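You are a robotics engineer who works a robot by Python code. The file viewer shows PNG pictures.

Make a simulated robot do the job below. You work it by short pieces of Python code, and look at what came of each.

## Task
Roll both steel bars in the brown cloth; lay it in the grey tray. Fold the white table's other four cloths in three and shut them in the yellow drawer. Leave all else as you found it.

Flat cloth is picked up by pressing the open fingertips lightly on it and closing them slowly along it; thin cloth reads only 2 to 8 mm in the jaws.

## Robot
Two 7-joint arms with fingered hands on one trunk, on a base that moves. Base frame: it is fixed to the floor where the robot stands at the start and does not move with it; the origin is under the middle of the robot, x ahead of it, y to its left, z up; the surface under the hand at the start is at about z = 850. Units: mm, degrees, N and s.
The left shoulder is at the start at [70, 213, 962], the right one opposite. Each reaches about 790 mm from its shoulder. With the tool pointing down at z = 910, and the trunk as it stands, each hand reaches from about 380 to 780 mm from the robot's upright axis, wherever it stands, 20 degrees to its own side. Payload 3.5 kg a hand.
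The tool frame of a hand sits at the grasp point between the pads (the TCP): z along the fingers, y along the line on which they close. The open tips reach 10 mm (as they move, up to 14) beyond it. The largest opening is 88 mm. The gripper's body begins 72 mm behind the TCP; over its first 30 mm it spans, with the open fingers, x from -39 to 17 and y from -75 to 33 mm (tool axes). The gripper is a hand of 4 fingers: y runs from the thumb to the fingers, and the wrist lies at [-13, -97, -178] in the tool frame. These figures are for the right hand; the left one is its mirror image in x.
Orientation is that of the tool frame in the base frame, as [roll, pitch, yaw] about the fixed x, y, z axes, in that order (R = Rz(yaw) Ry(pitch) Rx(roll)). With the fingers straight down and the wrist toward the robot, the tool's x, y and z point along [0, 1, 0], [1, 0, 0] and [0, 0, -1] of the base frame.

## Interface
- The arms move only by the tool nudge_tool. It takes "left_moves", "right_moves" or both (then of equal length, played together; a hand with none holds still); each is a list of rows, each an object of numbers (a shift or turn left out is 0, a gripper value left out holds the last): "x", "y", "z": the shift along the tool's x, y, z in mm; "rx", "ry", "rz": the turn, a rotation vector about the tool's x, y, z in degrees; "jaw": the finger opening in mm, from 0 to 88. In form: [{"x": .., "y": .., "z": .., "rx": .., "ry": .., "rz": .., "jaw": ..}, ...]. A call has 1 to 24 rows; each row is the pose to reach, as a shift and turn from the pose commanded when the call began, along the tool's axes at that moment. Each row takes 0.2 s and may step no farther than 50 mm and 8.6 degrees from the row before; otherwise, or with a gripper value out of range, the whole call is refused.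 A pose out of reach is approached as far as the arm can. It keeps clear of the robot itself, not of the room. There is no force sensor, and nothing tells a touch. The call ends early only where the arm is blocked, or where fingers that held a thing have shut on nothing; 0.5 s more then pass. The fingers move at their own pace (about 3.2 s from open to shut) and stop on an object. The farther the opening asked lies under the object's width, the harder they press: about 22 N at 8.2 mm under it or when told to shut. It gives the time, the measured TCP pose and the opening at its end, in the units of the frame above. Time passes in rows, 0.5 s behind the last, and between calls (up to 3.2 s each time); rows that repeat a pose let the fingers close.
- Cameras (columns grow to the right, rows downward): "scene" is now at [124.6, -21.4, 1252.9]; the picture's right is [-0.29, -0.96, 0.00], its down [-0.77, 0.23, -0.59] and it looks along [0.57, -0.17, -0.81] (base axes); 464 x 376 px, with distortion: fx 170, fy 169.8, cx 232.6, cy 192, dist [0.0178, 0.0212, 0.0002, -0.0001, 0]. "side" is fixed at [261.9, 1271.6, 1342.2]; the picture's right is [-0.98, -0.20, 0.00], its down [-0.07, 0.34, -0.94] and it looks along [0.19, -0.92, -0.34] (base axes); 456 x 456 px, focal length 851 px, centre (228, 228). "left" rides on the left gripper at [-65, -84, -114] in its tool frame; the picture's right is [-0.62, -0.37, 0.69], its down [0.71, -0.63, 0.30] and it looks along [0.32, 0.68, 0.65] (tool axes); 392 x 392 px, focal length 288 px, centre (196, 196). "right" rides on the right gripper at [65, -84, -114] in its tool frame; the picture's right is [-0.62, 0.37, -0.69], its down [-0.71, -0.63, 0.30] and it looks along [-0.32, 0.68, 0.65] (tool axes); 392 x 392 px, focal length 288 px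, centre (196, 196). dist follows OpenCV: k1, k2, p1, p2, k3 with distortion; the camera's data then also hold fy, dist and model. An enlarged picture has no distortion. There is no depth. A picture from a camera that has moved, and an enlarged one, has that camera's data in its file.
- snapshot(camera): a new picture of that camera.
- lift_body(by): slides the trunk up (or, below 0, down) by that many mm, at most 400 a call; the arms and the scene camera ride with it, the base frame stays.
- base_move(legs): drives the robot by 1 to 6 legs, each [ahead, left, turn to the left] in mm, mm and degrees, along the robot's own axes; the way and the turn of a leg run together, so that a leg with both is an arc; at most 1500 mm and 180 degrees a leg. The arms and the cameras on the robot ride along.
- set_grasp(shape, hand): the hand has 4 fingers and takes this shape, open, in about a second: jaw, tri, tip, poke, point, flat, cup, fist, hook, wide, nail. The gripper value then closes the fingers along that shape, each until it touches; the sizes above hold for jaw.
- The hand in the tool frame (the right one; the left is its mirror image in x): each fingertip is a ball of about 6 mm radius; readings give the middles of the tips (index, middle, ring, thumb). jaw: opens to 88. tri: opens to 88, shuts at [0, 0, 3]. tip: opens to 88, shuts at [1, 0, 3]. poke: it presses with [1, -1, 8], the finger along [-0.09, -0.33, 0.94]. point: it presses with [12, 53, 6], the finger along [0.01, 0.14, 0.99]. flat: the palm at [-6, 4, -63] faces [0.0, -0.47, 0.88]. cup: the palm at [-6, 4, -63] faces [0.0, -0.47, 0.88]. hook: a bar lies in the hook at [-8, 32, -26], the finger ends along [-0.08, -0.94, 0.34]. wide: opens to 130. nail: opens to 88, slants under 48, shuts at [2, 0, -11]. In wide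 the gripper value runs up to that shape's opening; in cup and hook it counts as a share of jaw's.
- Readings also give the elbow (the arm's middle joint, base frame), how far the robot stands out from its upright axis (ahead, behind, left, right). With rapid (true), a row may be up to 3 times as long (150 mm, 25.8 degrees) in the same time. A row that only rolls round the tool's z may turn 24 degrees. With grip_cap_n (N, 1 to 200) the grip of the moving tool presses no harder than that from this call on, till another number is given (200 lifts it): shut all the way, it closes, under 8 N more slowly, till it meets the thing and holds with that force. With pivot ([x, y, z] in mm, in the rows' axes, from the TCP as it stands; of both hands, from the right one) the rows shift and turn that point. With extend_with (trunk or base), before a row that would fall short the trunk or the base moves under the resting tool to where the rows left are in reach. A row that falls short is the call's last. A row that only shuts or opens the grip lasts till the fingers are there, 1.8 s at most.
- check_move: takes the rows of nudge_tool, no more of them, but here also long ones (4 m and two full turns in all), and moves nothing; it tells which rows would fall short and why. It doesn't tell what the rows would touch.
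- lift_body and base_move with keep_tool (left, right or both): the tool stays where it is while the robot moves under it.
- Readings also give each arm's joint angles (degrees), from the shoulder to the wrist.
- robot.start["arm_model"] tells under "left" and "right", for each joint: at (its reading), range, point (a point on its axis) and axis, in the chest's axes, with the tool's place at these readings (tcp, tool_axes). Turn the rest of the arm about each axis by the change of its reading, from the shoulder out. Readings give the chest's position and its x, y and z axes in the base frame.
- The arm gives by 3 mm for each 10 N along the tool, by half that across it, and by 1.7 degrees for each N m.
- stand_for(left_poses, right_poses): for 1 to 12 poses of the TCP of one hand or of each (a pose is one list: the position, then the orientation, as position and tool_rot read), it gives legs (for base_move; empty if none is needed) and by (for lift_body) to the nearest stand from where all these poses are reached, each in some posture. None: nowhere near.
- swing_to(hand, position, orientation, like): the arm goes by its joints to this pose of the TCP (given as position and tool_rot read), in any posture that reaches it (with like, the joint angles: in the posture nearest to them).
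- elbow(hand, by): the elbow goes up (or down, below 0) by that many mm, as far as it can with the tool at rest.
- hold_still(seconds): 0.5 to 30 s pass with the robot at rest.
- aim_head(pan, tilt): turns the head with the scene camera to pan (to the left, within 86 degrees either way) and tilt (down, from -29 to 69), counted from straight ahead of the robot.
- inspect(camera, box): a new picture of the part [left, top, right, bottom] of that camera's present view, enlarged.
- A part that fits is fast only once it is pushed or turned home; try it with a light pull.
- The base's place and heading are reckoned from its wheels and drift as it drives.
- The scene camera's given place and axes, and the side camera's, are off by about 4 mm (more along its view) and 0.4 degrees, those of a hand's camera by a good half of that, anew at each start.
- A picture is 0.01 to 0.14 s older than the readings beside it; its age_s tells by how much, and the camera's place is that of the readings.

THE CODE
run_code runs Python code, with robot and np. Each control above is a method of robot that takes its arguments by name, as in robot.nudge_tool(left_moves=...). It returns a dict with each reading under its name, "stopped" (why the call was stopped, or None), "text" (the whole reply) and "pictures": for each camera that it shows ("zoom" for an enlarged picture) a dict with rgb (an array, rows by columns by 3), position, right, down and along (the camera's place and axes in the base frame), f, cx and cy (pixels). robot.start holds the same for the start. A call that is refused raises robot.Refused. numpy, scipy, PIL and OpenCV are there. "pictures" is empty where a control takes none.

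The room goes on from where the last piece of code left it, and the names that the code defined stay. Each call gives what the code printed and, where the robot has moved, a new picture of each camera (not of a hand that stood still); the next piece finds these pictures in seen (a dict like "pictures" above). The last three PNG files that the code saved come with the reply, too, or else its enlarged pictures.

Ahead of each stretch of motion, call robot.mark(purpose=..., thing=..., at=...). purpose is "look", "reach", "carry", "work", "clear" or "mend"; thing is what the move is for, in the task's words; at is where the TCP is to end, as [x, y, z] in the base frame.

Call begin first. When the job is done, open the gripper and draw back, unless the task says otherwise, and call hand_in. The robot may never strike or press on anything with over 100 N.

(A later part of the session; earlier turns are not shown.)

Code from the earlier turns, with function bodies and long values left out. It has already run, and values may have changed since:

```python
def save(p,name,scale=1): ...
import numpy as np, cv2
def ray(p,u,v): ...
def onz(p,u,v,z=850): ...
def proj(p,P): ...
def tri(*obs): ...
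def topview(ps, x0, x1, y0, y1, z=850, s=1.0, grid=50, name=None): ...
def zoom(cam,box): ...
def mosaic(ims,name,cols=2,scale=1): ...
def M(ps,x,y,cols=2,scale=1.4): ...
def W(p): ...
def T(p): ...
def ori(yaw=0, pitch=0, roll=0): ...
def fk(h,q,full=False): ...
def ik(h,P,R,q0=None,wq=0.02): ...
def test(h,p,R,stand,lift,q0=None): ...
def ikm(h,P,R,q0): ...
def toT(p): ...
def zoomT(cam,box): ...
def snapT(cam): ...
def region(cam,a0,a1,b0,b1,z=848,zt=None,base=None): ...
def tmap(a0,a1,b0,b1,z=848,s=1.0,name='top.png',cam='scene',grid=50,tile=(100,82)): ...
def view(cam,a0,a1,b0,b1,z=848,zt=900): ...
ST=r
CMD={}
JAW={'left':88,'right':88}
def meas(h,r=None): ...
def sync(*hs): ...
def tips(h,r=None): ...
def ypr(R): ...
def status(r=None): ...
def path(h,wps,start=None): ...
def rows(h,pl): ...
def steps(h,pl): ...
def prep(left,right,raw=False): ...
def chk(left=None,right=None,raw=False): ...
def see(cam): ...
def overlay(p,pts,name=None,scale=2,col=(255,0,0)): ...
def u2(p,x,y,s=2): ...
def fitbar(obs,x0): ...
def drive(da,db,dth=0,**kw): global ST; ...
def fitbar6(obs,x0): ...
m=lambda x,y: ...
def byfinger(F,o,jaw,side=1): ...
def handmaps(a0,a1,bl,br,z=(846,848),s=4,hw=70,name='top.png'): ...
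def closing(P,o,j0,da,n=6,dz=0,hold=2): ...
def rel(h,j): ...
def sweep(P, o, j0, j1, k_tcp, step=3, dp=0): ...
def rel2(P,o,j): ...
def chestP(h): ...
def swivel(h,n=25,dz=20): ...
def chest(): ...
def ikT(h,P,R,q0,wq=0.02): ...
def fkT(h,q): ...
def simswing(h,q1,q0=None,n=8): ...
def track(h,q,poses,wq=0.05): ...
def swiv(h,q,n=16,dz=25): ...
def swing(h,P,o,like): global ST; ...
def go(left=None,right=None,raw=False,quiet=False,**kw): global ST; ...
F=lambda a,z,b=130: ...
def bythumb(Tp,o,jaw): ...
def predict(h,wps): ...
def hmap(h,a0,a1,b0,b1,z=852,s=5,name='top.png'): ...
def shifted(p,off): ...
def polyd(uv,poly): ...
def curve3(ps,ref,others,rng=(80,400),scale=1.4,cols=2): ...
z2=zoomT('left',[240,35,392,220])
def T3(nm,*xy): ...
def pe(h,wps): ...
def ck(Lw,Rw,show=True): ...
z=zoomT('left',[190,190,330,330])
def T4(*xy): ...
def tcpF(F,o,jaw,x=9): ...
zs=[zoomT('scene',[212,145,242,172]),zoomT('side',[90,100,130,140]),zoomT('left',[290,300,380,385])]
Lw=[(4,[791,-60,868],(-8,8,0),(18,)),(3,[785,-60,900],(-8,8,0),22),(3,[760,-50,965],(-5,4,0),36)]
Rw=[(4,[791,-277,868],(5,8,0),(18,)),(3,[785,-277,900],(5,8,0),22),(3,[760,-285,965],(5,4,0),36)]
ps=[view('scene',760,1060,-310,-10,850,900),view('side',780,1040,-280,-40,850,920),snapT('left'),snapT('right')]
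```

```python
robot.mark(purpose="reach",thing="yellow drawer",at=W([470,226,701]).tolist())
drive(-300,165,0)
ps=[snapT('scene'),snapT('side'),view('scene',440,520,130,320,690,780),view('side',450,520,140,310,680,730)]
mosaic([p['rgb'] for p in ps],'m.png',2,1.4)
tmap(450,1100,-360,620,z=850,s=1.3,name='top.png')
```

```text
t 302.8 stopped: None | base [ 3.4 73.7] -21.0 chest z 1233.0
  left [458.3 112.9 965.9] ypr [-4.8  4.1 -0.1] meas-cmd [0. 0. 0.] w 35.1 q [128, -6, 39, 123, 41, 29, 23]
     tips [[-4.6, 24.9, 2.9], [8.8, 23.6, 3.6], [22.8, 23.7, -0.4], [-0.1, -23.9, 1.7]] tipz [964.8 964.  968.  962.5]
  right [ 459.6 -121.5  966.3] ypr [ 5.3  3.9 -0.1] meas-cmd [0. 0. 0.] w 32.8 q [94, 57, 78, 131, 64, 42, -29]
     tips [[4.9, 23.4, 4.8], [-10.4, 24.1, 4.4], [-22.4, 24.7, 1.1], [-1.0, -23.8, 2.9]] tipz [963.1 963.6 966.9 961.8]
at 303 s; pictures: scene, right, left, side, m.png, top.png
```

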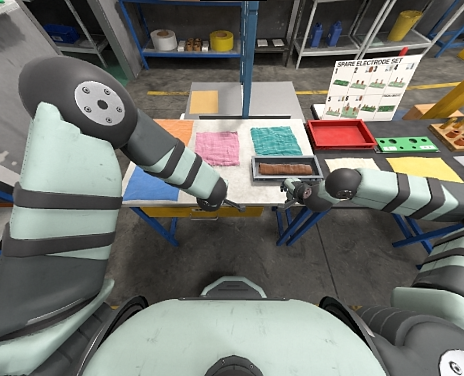

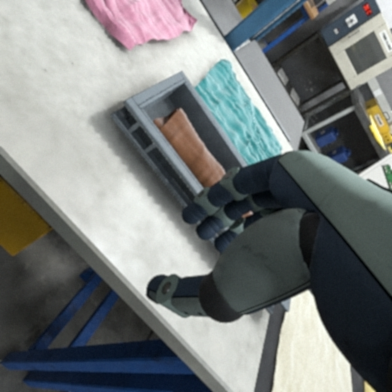

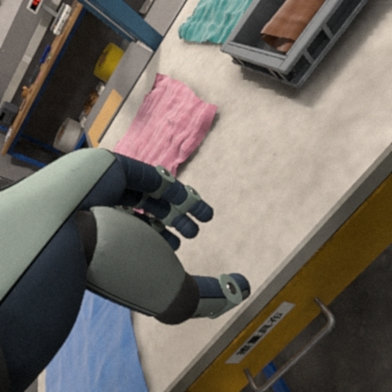

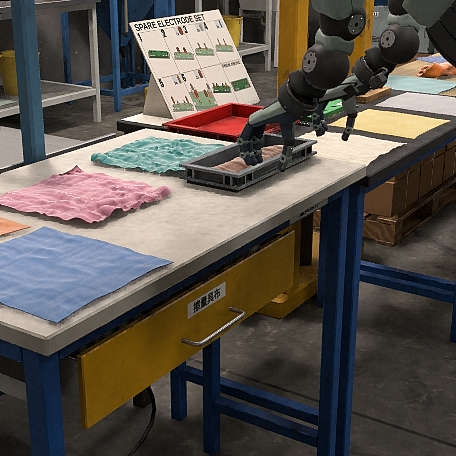

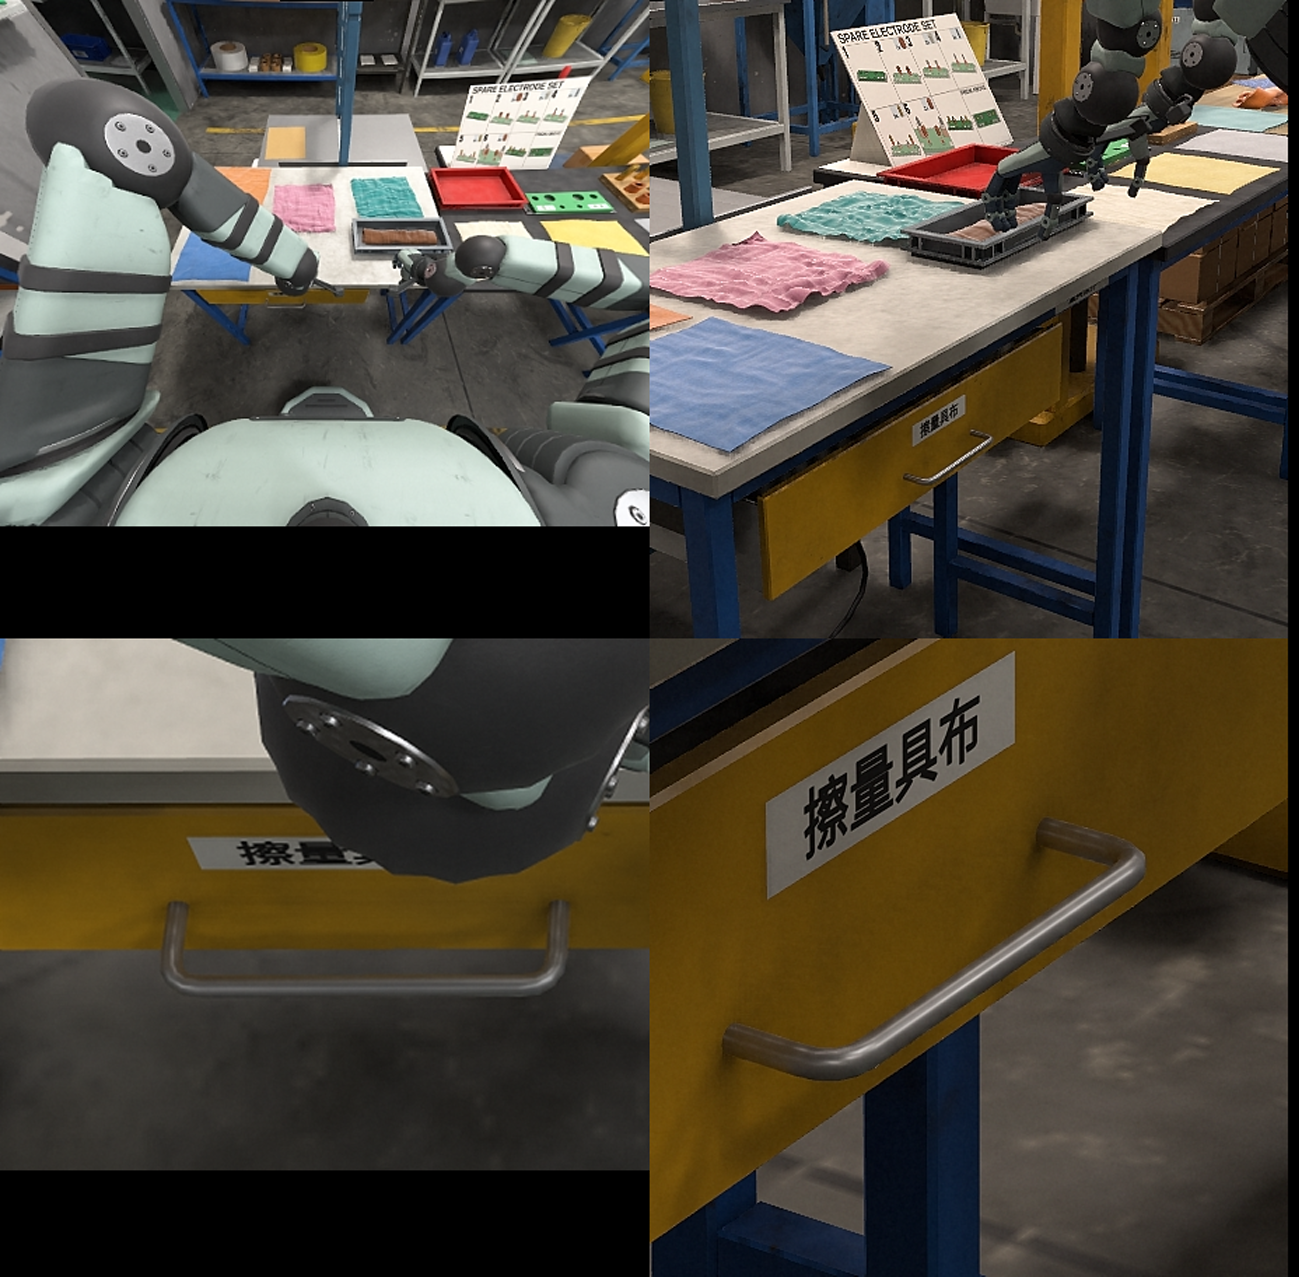

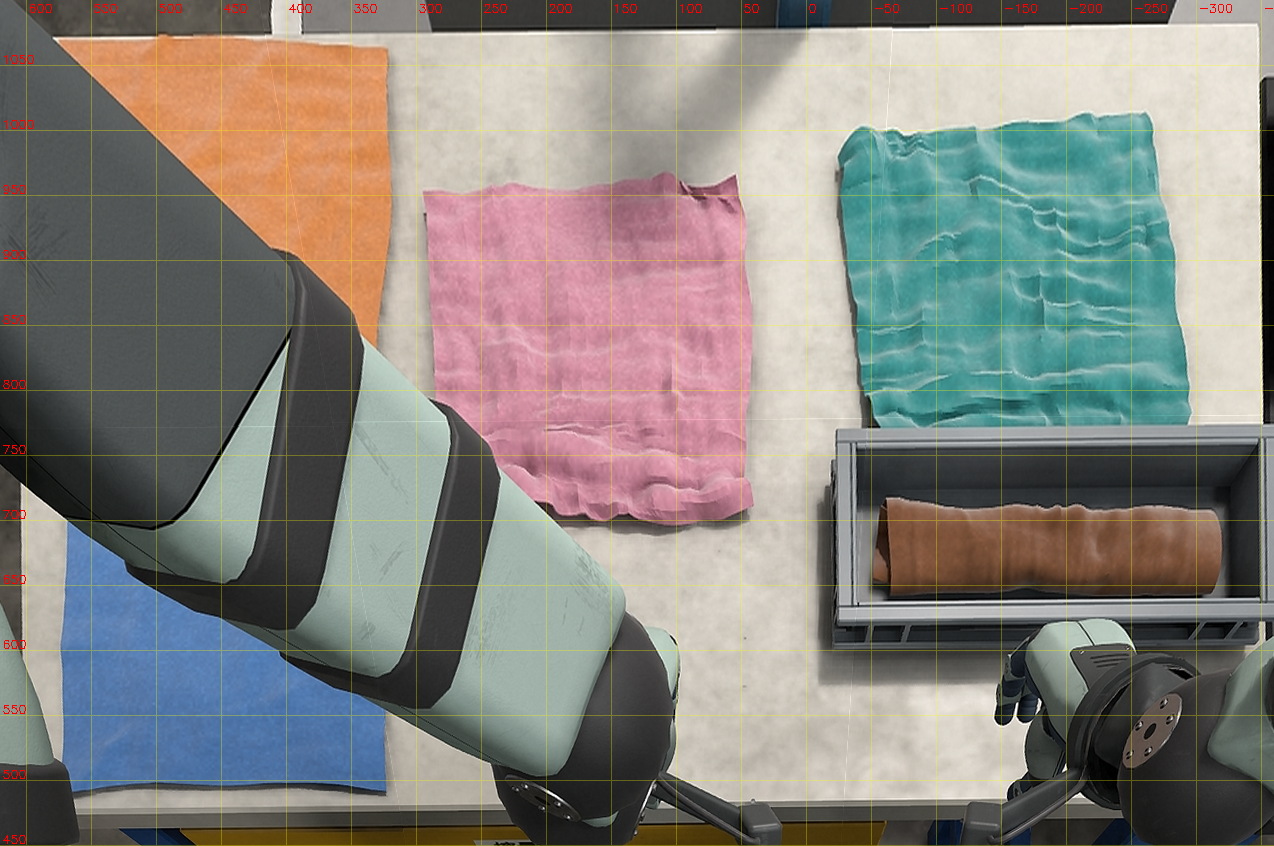

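```python
ps2=[ps[0],ps[1],shifted(ps[2],np.array([7,3,0.])),ps[3]]
print(T4((177,903),(728,1038)),T4((559,903),(1043,830)),T4((176,982),(838,1062)),T4((551,982),(1133,862)),sep='\n')
pl=snapT('left')
for uv in ((317,299),(331,323),(246,371),(300,355)):
    print(uv,np.round(onz(pl,*uv,701),1),np.round(onz(pl,*uv,705),1))
for pt0,pt1 in ((15,5),(25,15),(20,0)):
    Lw=[(4,[425,190,880],(0,5,0),30),(4,[440,218,770],(0,pt0,0),30),(3,[470,218,694],(0,pt0,0),30),(10,[330,218,694],(0,pt1,0),0)]
    print(pe('left',Lw)[1]); 
    Lw2=Lw+[(6,[230,218,694],(0,pt1,0),0)]
    print(pe('left',Lw2)[1]); ck(Lw2[:3]+[(10,[230,218,694],(0,pt1,0),0)],None)
```

```text
(array([507.1, 299.7, 704.2]), [2.1, 2.1])
(array([508.1, 158.3, 703.7]), [1.9, 1.9])
(array([476.3, 295.8, 704.6]), [2.7, 2.7])
(array([478.1, 159.9, 702.7]), [2.7, 2.7])
(317, 299) [508.1 160.  701. ] [506.6 158.9 705. ]
(331, 323) [478.1 165.8 701. ] [476.8 164.6 705. ]
(246, 371) [504.1 302.8 701. ] [502.5 300.2 705. ]
(300, 355) [474.9 222.  701. ] [473.7 220.2 705. ]
left end q [ 72.  -4.  15. 104.  37.  72.  24.] maxerr 0.1 max q6 72
left end q [ 57.  10.  28. 110.  44.  93.  13.] maxerr 0.0 max q6 93
    ['every row is in reach']
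left end q [63.  2. 22. 99. 47. 87. 24.] maxerr 0.1 max q6 87
left end q [ 49.  11.  30. 104.  46. 106.  15.] maxerr 0.1 max q6 106
    ['every row is in reach']
left end q [ 76. -12.   8. 105.  32.  63.  31.] maxerr 0.0 max q6 71
left end q [ 59.   8.  29. 111.  53.  86.  22.] maxerr 0.1 max q6 86
    ['every row is in reach']
at 303 s; pictures: scene, side
```

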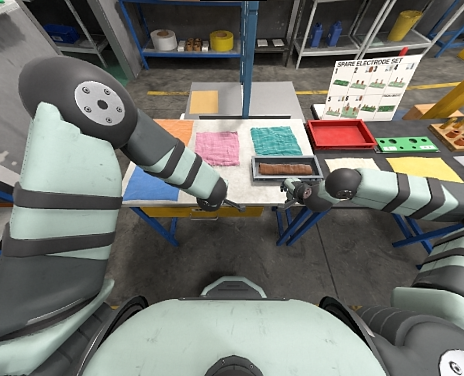

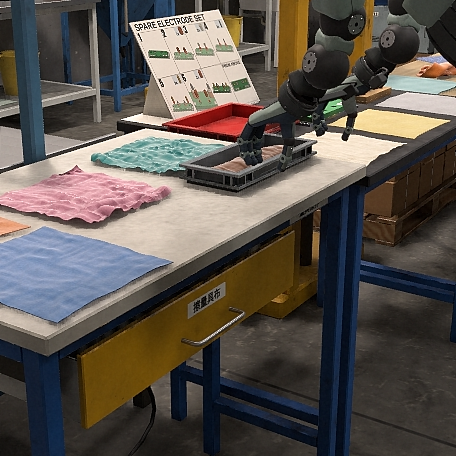

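```python
robot.mark(purpose="reach",thing="yellow drawer",at=W([476,220,696]).tolist())
oD=(0,18,0)
Lw=[(4,[418,175,900],(0,6,0),28),(4,[432,215,790],(0,16,0),26),(3,[461,220,728],oD,26)]
if ck(Lw,None):
    go(Lw,None)
    ps=[view('scene',440,520,170,280,690,760),view('side',440,520,170,280,690,770),snapT('left'),zoomT('left',[160,160,320,320])]
    mosaic([p['rgb'] for p in ps],'m.png',2,1.4)
    hmap('left',430,530,140,310,z=704,s=5,name='top.png')
```

```text
['every row is in reach']
t 305.4 stopped: None | base [ 3.4 73.7] -21.1 chest z 1233.5
  left [461.7 220.2 727.8] ypr [ 0.  18.1 -0. ] meas-cmd [ 0.7  0.2 -0.2] w 25.0 q [79, -13, 5, 93, 34, 66, 32]
     tips [[-4.7, 18.5, 3.6], [9.5, 18.7, 3.5], [23.3, 20.0, 0.0], [-0.1, -18.7, 3.7]] tipz [730.1 730.3 734.  718.5]
  right [ 460.  -121.2  966.3] ypr [ 5.3  3.9 -0.1] meas-cmd [0.3 0.2 0. ] w 32.8 q [94, 57, 78, 131, 64, 42, -29]
     tips [[4.9, 23.4, 4.8], [-10.4, 24.1, 4.4], [-22.4, 24.7, 1.1], [-1.0, -23.8, 2.9]] tipz [963.1 963.6 966.9 961.8]
at 305 s; pictures: scene, left, side, m.png, top.png
```

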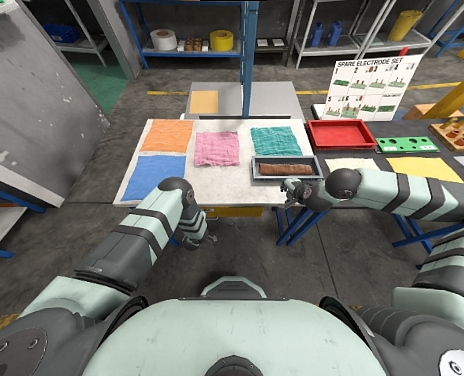

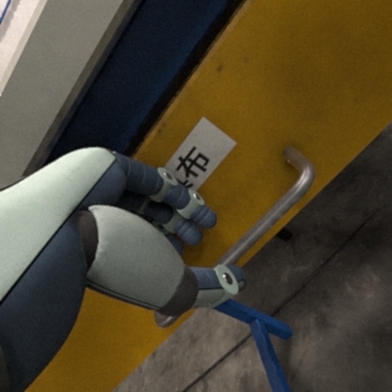

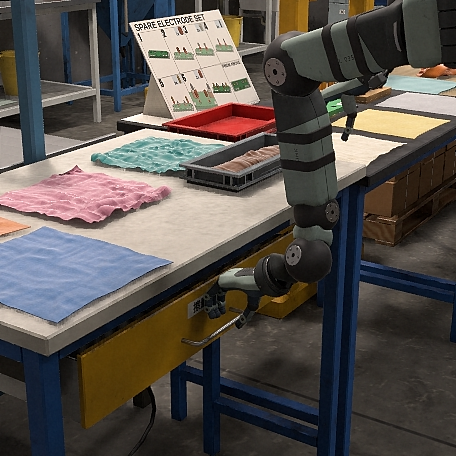

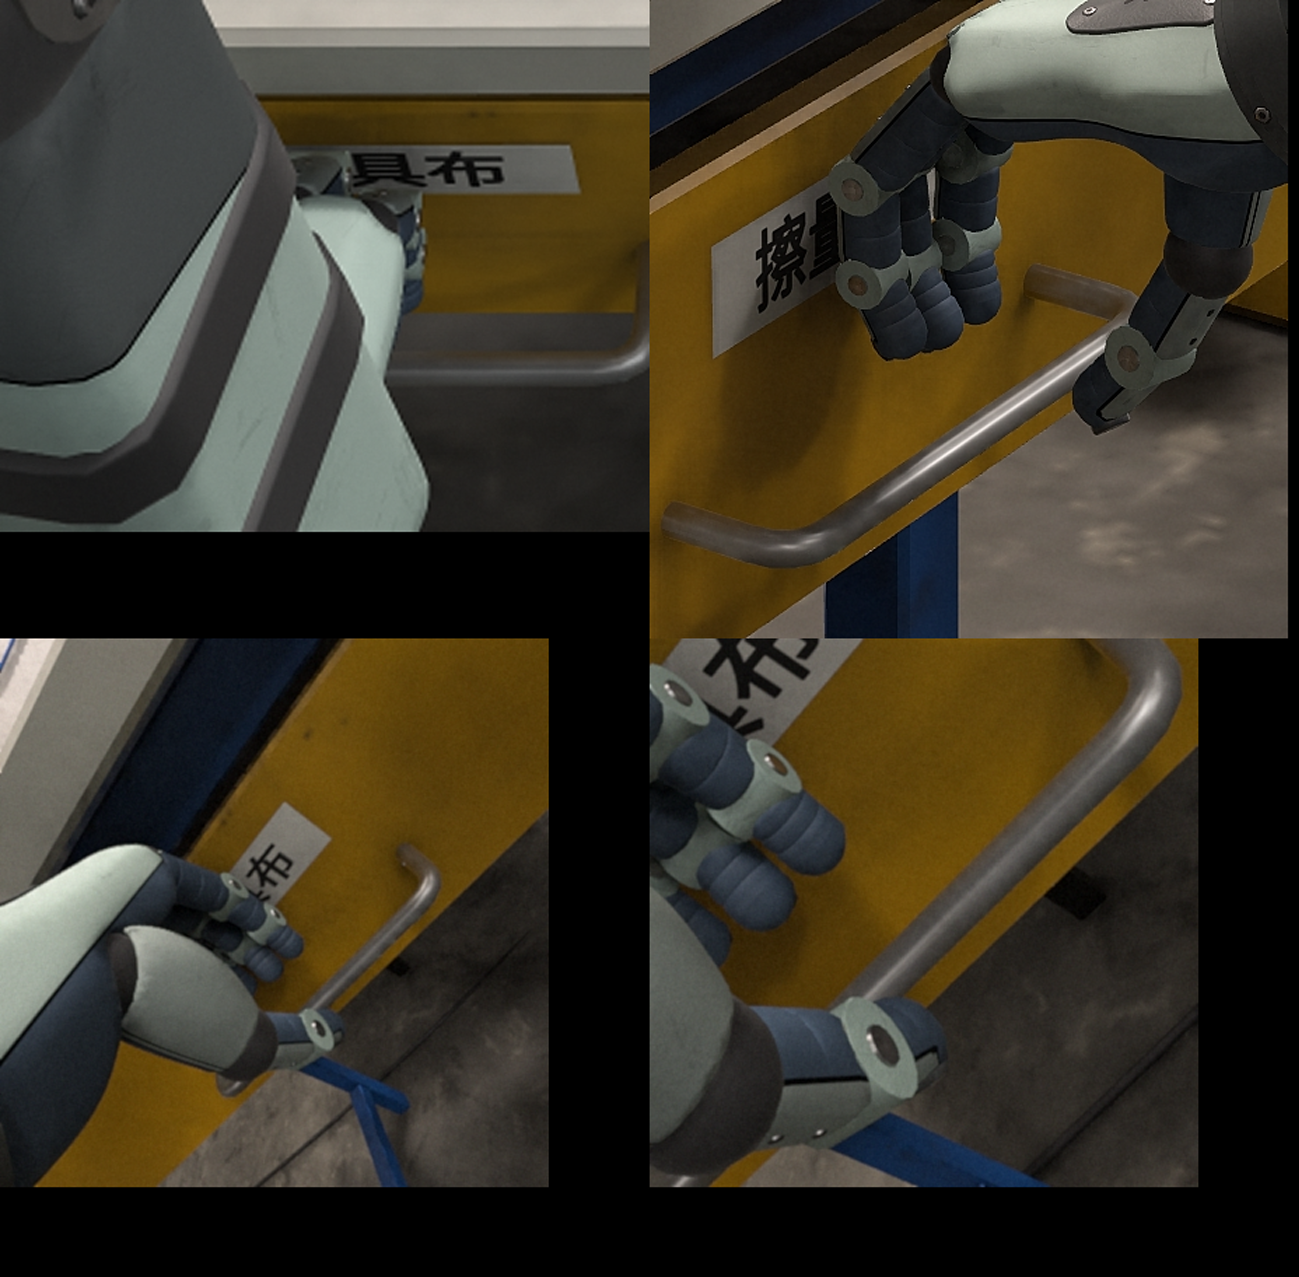

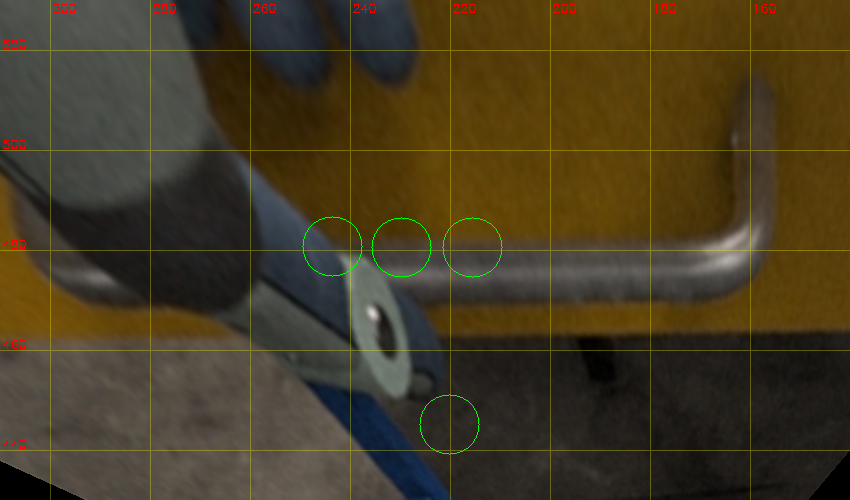

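```python
Lw=[(2,[470,220,712],oD,26),(2,[472,220,694],oD,26),(5,[478,220,694],oD,(0,)),(2,None,None,0)]
go(Lw,None,grip_cap_n=200)
robot.mark(purpose="work",thing="yellow drawer",at=W([235,220,694]).tolist())
go([(5,[428,220,694],(0,15,0),0)],None)
ps=[snapT('scene'),snapT('side'),snapT('left'),view('side',400,520,170,280,690,770)]
mosaic([p['rgb'] for p in ps],'m.png',2,1.4)
```

```text
t 308.0 stopped: None | base [ 3.5 73.7] -21.1 chest z 1232.8
  left [473.8 219.8 691.2] ypr [ 0.2 17.8 -0.1] meas-cmd [-4.2 -0.2 -2.8] w 6.5 q [73, -13, 1, 82, 26, 61, 26]
     tips [[-6.4, 5.6, 1.0], [8.7, 1.9, 0.3], [23.3, 5.5, -0.4], [-1.5, 1.7, -2.2]] tipz [692.  691.5 693.2 693.8]
  right [ 459.7 -121.6  966.3] ypr [ 5.3  3.9 -0.1] meas-cmd [ 0.1 -0.2  0. ] w 32.8 q [94, 57, 78, 131, 64, 42, -29]
     tips [[4.9, 23.4, 4.8], [-10.4, 24.1, 4.4], [-22.4, 24.7, 1.1], [-1.0, -23.8, 2.9]] tipz [963.1 963.6 966.9 961.8]
t 309.5 stopped: None | base [ 3.4 73.7] -21.1 chest z 1233.1
  left [433.9 221.2 692.4] ypr [ 0.1 15.2  0.2] meas-cmd [ 5.9  1.2 -1.6] w 2.9 q [74, -11, 6, 90, 31, 66, 27]
     tips [[-11.5, 7.6, 1.9], [8.7, 1.7, 1.5], [24.4, 4.1, -0.1], [-2.1, 4.7, -2.6]] tipz [692.5 691.4 693.7 696.1]
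  right [ 460.4 -121.3  965.8] ypr [ 5.3  3.8 -0.1] meas-cmd [ 0.8  0.2 -0.5] w 32.8 q [94, 57, 78, 131, 64, 42, -28]
     tips [[4.9, 23.4, 4.8], [-10.4, 24.1, 4.4], [-22.4, 24.7, 1.1], [-1.0, -23.8, 2.9]] tipz [962.6 963.  966.4 961.3]
at 310 s; pictures: scene, left, side, m.png
```

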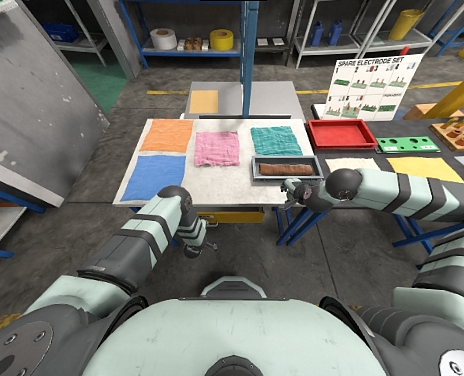

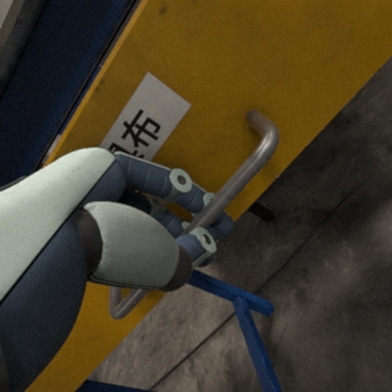

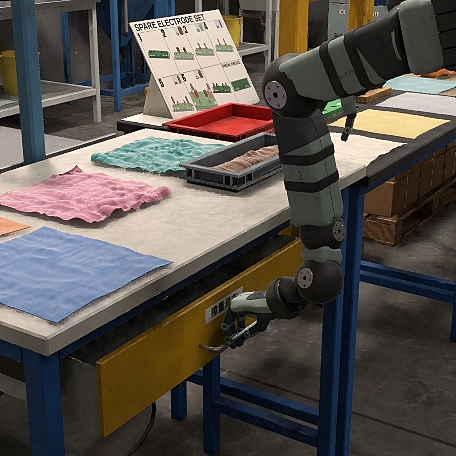

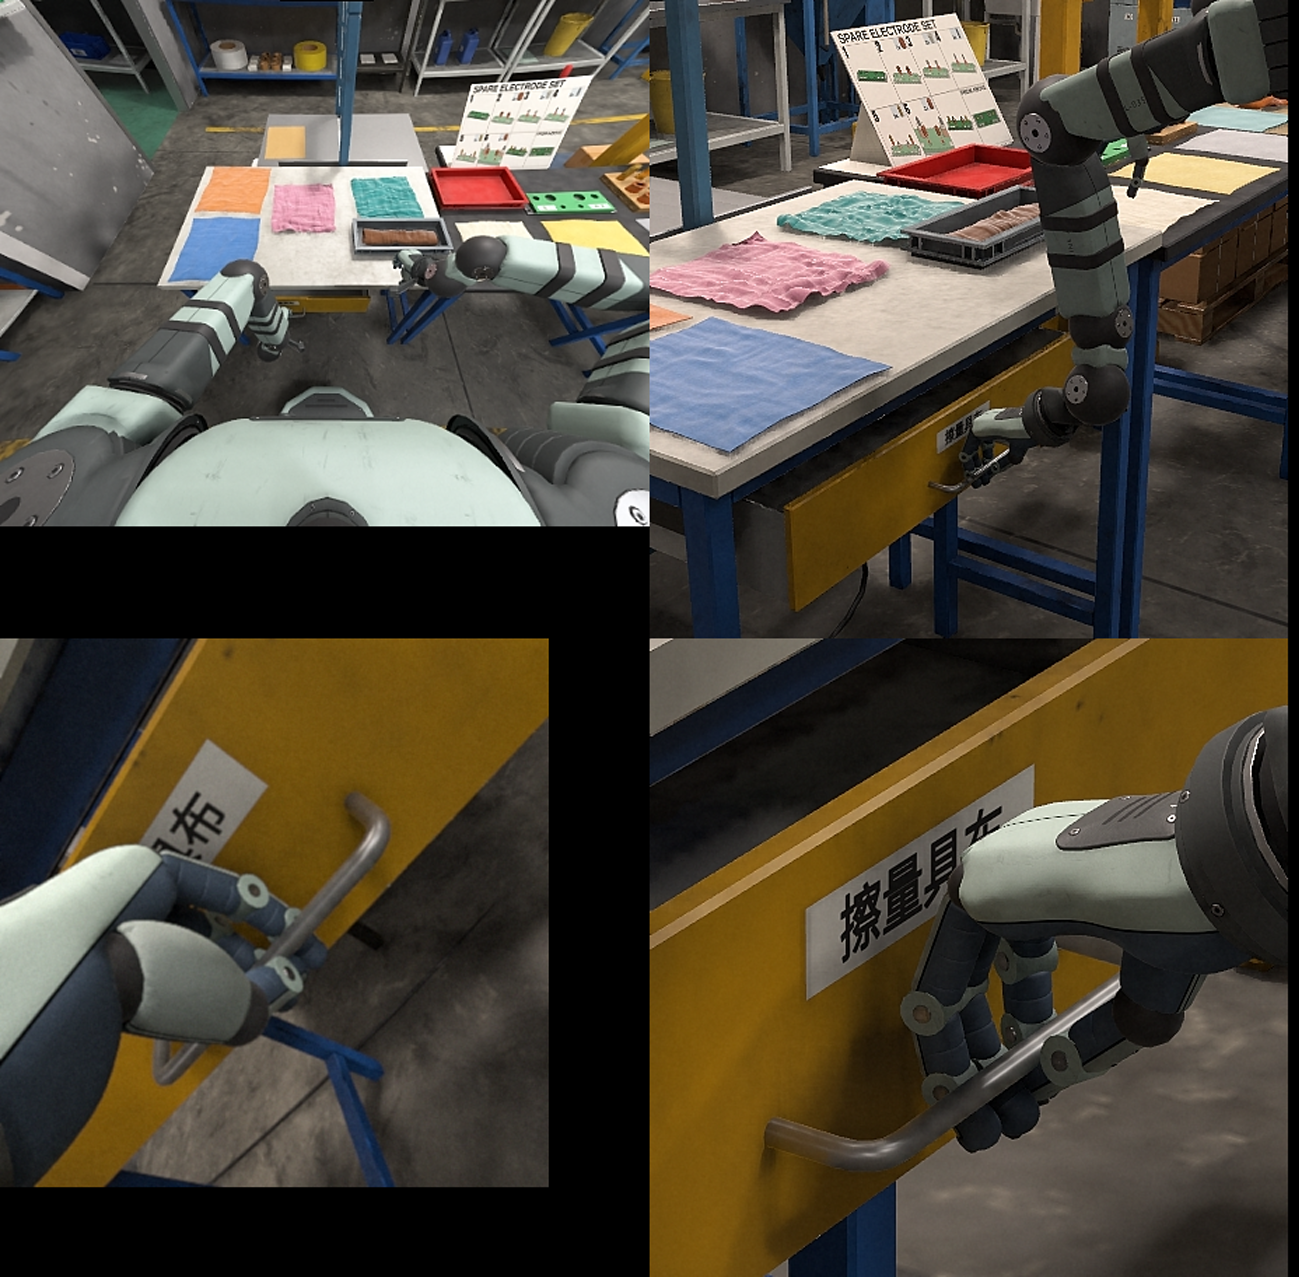

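```python
go([(12,[275,221,693],(0,8,0),0)],None)
ps=[snapT('scene'),snapT('side'),snapT('left'),snapT('right')]
mosaic([p['rgb'] for p in ps],'m.png',2,1.4)
tmap(200,700,-150,600,z=665,s=1.6,name='top.png')
```

```text
t 312.3 stopped: None | base [ 3.4 73.7] -21.1 chest z 1233.0
  left [280.5 219.4 692.1] ypr [-0.2  8.3  0.1] meas-cmd [ 5.5 -1.6 -0.9] w 2.5 q [61, 6, 26, 106, 47, 88, 20]
     tips [[-7.5, 7.6, 3.3], [8.7, 1.7, 1.5], [21.3, 5.7, 0.8], [-1.0, 6.3, -3.3]] tipz [689.9 690.9 692.2 696.3]
  right [ 460.2 -121.5  965.6] ypr [ 5.3  3.8 -0.1] meas-cmd [ 0.5 -0.  -0.7] w 32.8 q [94, 57, 78, 131, 64, 42, -28]
     tips [[4.9, 23.4, 4.8], [-10.4, 24.1, 4.4], [-22.4, 24.7, 1.1], [-1.0, -23.8, 2.9]] tipz [962.4 962.8 966.2 961.1]
at 312 s; pictures: scene, left, side, m.png, top.png
```

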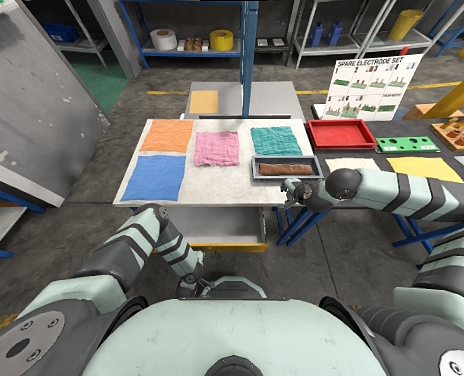

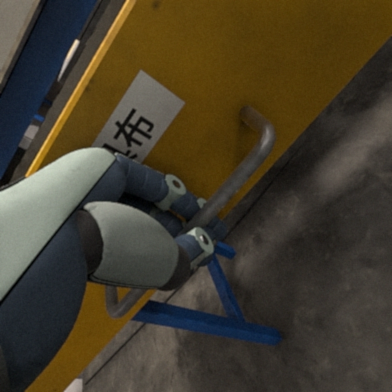

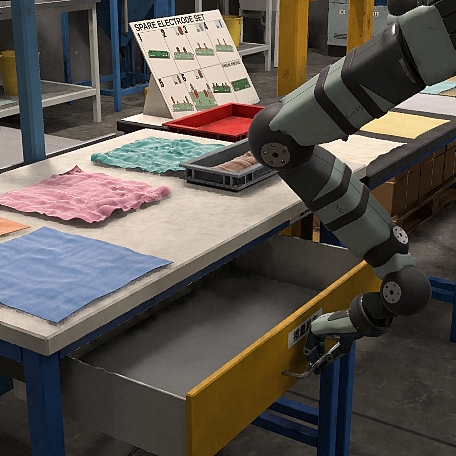

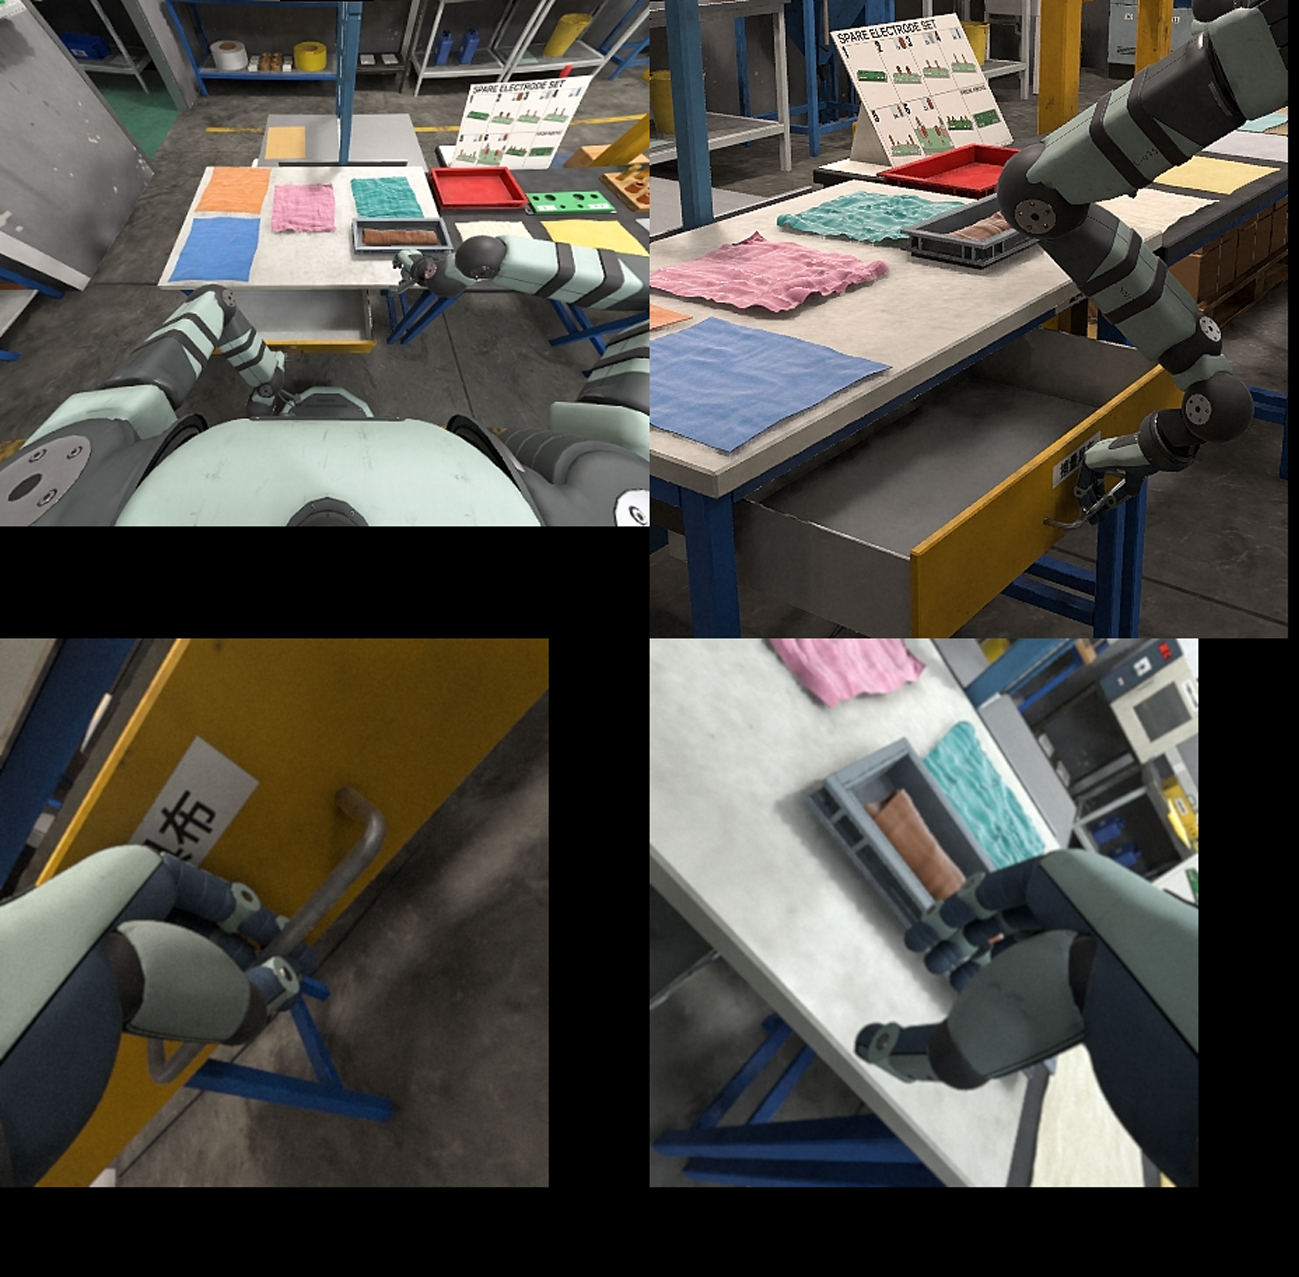

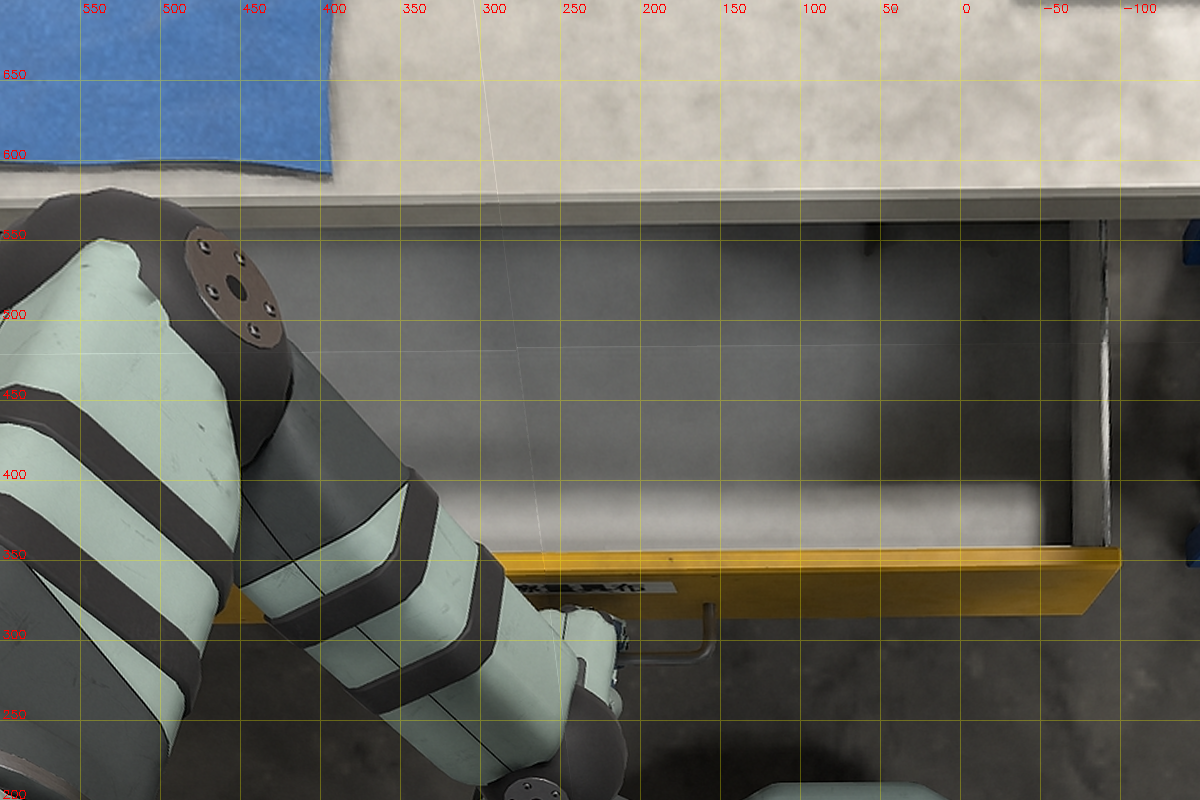

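```python
for a in (230,200,180):
    Lw=[(10,[a,221,693],(0,7,0),0)]
    print(a,pe('left',Lw)[1]); ck(Lw,None)
print(robot.start['arm_model']['left'][5] if isinstance(robot.start['arm_model']['left'],list) else [(j['range']) for j in robot.start['arm_model']['left']['joints']])
z=zoomT('side',[0,330,130,456]); z2=view('side',300,520,150,300,680,780)
mosaic([z['rgb'],z2['rgb']],'m.png',2,1.4)
```

```text
230 left end q [ 55.  11.  29. 109.  47.  96.  16.] maxerr 0.0 max q6 96
    ['every row is in reach']
200 left end q [ 50.  12.  30. 109.  46. 101.  13.] maxerr 0.0 max q6 101
    ['every row is in reach']
180 left end q [ 47.  13.  30. 109.  45. 104.  12.] maxerr 0.0 max q6 104
    ['every row is in reach']
Traceback (most recent call last):
  File "code134", line 4, in <module>
    print(robot.start['arm_model']['left'][5] if isinstance(robot.start['arm_model']['left'],list) else [(j['range']) for j in robot.start['arm_model']['left']['joints']])
                                                                                                                               ~~~~~~~~~~~~~~~~~~~~~~~~~~~~~~~~^^^^^^^^^^
KeyError: 'joints'
at 312 s; pictures: scene, side
```

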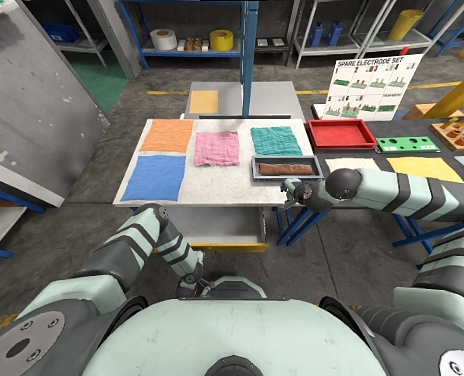

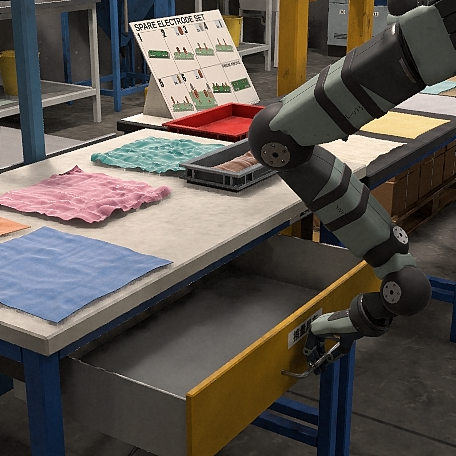

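```python
for a in (240,210,180):
    go([(4,[a,221,693],(0,7,0),0)],None,quiet=True)
    e=T(np.array(ST['left_position']))[0]-a
    print(a,round(e,1),ST['left_joint angles'],np.round(T(np.array(ST['left_elbow']))))
    if e>9: break
ps=[snapT('scene'),snapT('side'),snapT('left'),view('side',200,520,450,540,660,780)]
mosaic([p['rgb'] for p in ps],'m.png',2,1.4)
```

```text
240 5.5 [56.2, 9.9, 29.0, 108.0, 46.7, 94.1, 15.8] [ 301.  325. 1049.]
210 5.9 [51.7, 11.7, 30.2, 108.8, 45.6, 99.3, 13.2] [ 284.  334. 1033.]
STOPPED stopped in row 4 (left hand): the arm was blocked; the commanded pose is now the measured one []
t 316.2 stopped: stopped in row 4 (left hand): the arm was blocked; the commanded pose is now the measured one | base [ 2.7 71.9] -20.9 chest z 1232.9
  left [210.7 218.4 691.6] ypr [-0.6  8.5  0.4] meas-cmd [0. 0. 0.] w 2.5 q [50, 12, 31, 108, 47, 102, 14]
     tips [[-1.0, 13.0, 4.0], [9.4, 5.7, 2.9], [24.6, 7.5, 1.5], [-1.2, 9.2, -3.9]] tipz [689.6 689.6 691.4 696.8]
  right [ 459.7 -121.1  965.8] ypr [ 5.3  3.9 -0.2] meas-cmd [ 0.1  0.4 -0.5] w 32.8 q [94, 57, 78, 131, 64, 42, -28]
     tips [[4.9, 23.4, 4.8], [-10.4, 24.1, 4.4], [-22.4, 24.7, 1.1], [-1.0, -23.8, 2.9]] tipz [962.6 963.1 966.5 961.3]
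Traceback (most recent call last):
  File "code135", line 2, in <module>
    go([(4,[a,221,693],(0,7,0),0)],None,quiet=True)
    ~~^^^^^^^^^^^^^^^^^^^^^^^^^^^^^^^^^^^^^^^^^^^^^
  File "code48", line 24, in go
    raise RuntimeError('move ended early')
RuntimeError: move ended early
at 316 s; pictures: scene, left, side
```

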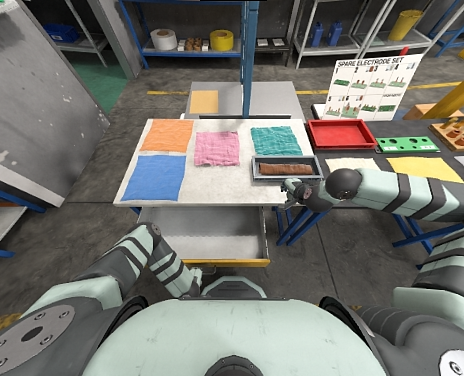

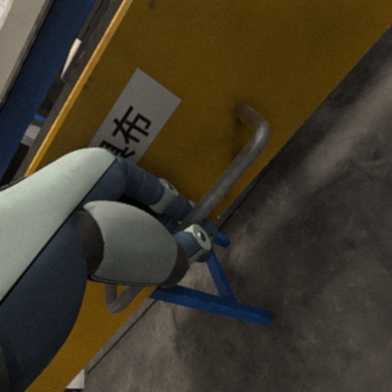

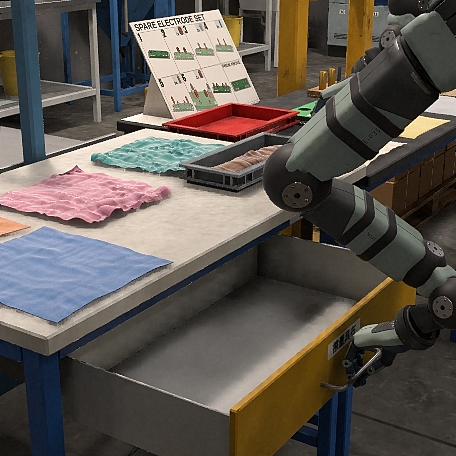

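```python
sync('left'); print(CMD['left'][0],ypr(CMD['left'][1]))
JAW['left']=4
robot.mark(purpose="clear",thing="yellow drawer",at=W([215,218,830]).tolist())
Lw=[(4,[207,218,693],(0,10,0),(24,)),(2,[205,218,735],(0,9,0),26),(3,[240,215,840],(0,3,0),34),(5,[400,195,945],(0,0.5,0),48),(8,[692,164,935],(0,0.5,0),54)]
Rw=[(9,None,None,33),(5,[500,-100,965],(3,2,0),44),(8,[692,-20,940],(0,0.5,0),54)]
print(pe('left',Lw)[1],pe('right',Rw)[1])
if ck(Lw,Rw):
    go(Lw,Rw,quiet=True)
    robot.mark(purpose="reach",thing="pink cloth",at=W([799,262,855]).tolist())
    drive(107,98,0)
    tmap(650,1000,0,350,z=850,s=2.6,name='top.png')
    ps=[snapT('scene'),snapT('side'),snapT('left'),snapT('right')]
    mosaic([p['rgb'] for p in ps],'m.png',2,1.4)
```

```text
[210.72164884 218.36509957 691.6       ] [-0.60977989  8.49979133  0.4044423 ]
left end q [  62.    7.  140.   49.   41.   57. -108.] maxerr 34.3 max q6 108 right end q [ 89.  10.  76.  49.  50.  16. -52.] maxerr 0.1 max q6 42
    ['left hand would fall short: row 9, 10, 11, 12, 13, 14, 15, 18, 19, 20, 21, 22 (row 9: joint 4 at its end (1 is at the shoulder); short by 5.0 mm and 0.0 degrees; another posture of the arm reaches the']
at 316 s; pictures: scene, side
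```

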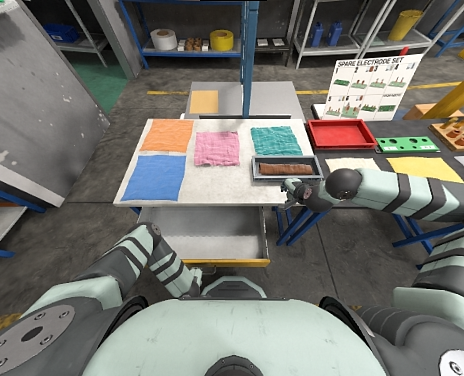

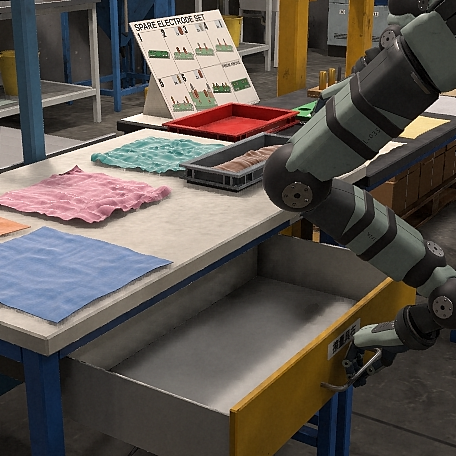

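```python
Lw=[(4,[207,218,693],(0,9,0),(24,)),(2,[203,218,737],(0,4,0),26),(3,[212,218,797],(0,-14,0),30),(4,[335,212,812],(0,-10,0),36),(3,[425,200,905],(0,-3,0),44),(8,[692,164,935],(0,0.5,0),54)]
Rw=[(13,None,None,33),(3,[490,-108,965],(3,2,0),44),(8,[692,-20,940],(0,0.5,0),54)]
print(pe('left',Lw)[1],pe('right',Rw)[1])
for k in range(2,6): print(pe('left',Lw[:k])[1])
ck(Lw,Rw)
```

```text
left end q [  62.    7.  141.   49.   41.   58. -109.] maxerr 18.9 max q6 102 right end q [ 89.  10.  76.  49.  50.  16. -52.] maxerr 0.1 max q6 42
left end q [ 53.  22.  38. 122.  47. 102.   3.] maxerr 0.0 max q6 102
left end q [ 35.  55.  77. 139.  10.  82. -73.] maxerr 1.0 max q6 102
left end q [ -10.   29.  145.  128.  -10.   82. -146.] maxerr 1.0 max q6 102
left end q [   8.   22.  145.  128.  -20.   95. -160.] maxerr 1.0 max q6 102
    ['left hand would fall short: row 19, 20, 21, 22, 23, 24 (row 19: joint 3, 7 at its end (1 is at the shoulder); short by 12.0 mm and 1.0 degrees; another posture of the arm reaches the last pose; with e']
at 316 s; pictures: scene, side
```

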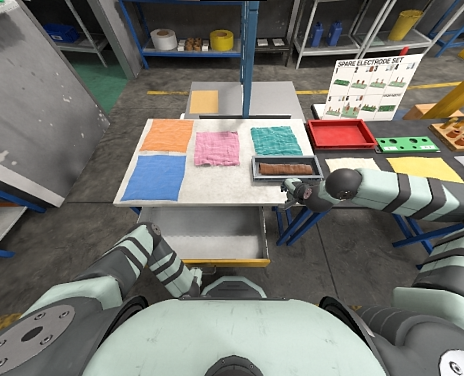

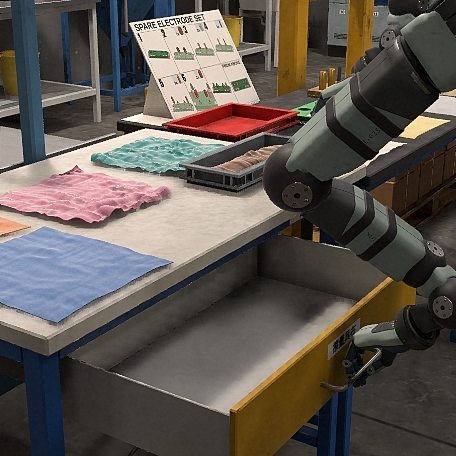

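```python
def trial(da,dz,pt,b2=218):
    L=[(4,[207+da,218,693-dz],(0,9,0),24),(2,[203+da,218,737-dz],(0,2,0),26),(4,[222+da,b2,797-dz],(0,pt,0),30),(4,[345+da,b2,805-dz],(0,pt+5,0),36),(4,[425+da,200,905-dz],(0,-3,0),44),(8,[692,164,935-dz],(0,0.5,0),54)]
    print(da,dz,pt,b2,[pe('left',L[:k])[1][11:] for k in (3,4,6)])
for da,dz,pt,b2 in ((0,0,-28,218),(0,44,-28,218),(0,0,-28,160),(0,44,-25,170),(50,0,-20,218),(100,0,-10,218),(100,0,-20,218)):
    trial(da,dz,pt,b2)
```

```text
0 0 -28 218 ['[ 75.  31.  55. 133.  67.  47.   9.] maxerr 0.3 max q6 102', '[ 82.  34.  60. 118.  58.  35. -12.] maxerr 0.3 max q6 102', '[ 92.   6.  64.  48.  45.   8. -44.] maxerr 0.3 max q6 102']
0 44 -28 218 ['[ 78.  23.  39. 125.  45.  47.   1.] maxerr 0.1 max q6 98', '[ 86.  25.  43. 111.  41.  34. -13.] maxerr 0.1 max q6 98', '[ 90.   1.  48.  44.  35.   2. -33.] maxerr 0.1 max q6 98']
0 0 -28 160 ['[ 73.  16.  59. 128.  76.  43.  24.] maxerr 0.3 max q6 102', '[ 82.  21.  61. 114.  63.  33.  -1.] maxerr 0.3 max q6 102', '[ 93.   6.  62.  48.  45.   8. -43.] maxerr 0.3 max q6 102']
0 44 -25 170 ['[ 69.  16.  52. 122.  64.  51.  14.] maxerr 0.1 max q6 98', '[ 76.  22.  57. 109.  54.  41.  -8.] maxerr 0.2 max q6 98', '[ 87.   3.  59.  42.  40.   7. -43.] maxerr 0.2 max q6 98']
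50 0 -20 218 ['[ 79.  31.  53. 130.  62.  51.   4.] maxerr 0.1 max q6 98', '[ 84.  33.  57. 113.  51.  39. -18.] maxerr 0.1 max q6 98', '[ 93.   6.  62.  48.  45.   8. -43.] maxerr 0.1 max q6 98']
100 0 -10 218 ['[ 93.  14.  31. 127.  42.  55.  10.] maxerr 0.1 max q6 95', '[ 98.  17.  31. 110.  29.  41.  -9.] maxerr 0.1 max q6 95', '[100.  -0.  37.  53.  32.  -4. -21.] maxerr 0.1 max q6 95']
100 0 -20 218 ['[ 98.  15.  29. 124.  35.  38.   3.] maxerr 0.1 max q6 95', '[101.  15.  31. 105.  30.  24.  -9.] maxerr 0.1 max q6 95', '[101.  -1.  34.  53.  31.  -5. -19.] maxerr 0.1 max q6 95']
at 316 s; pictures: none, as the robot has not moved
```

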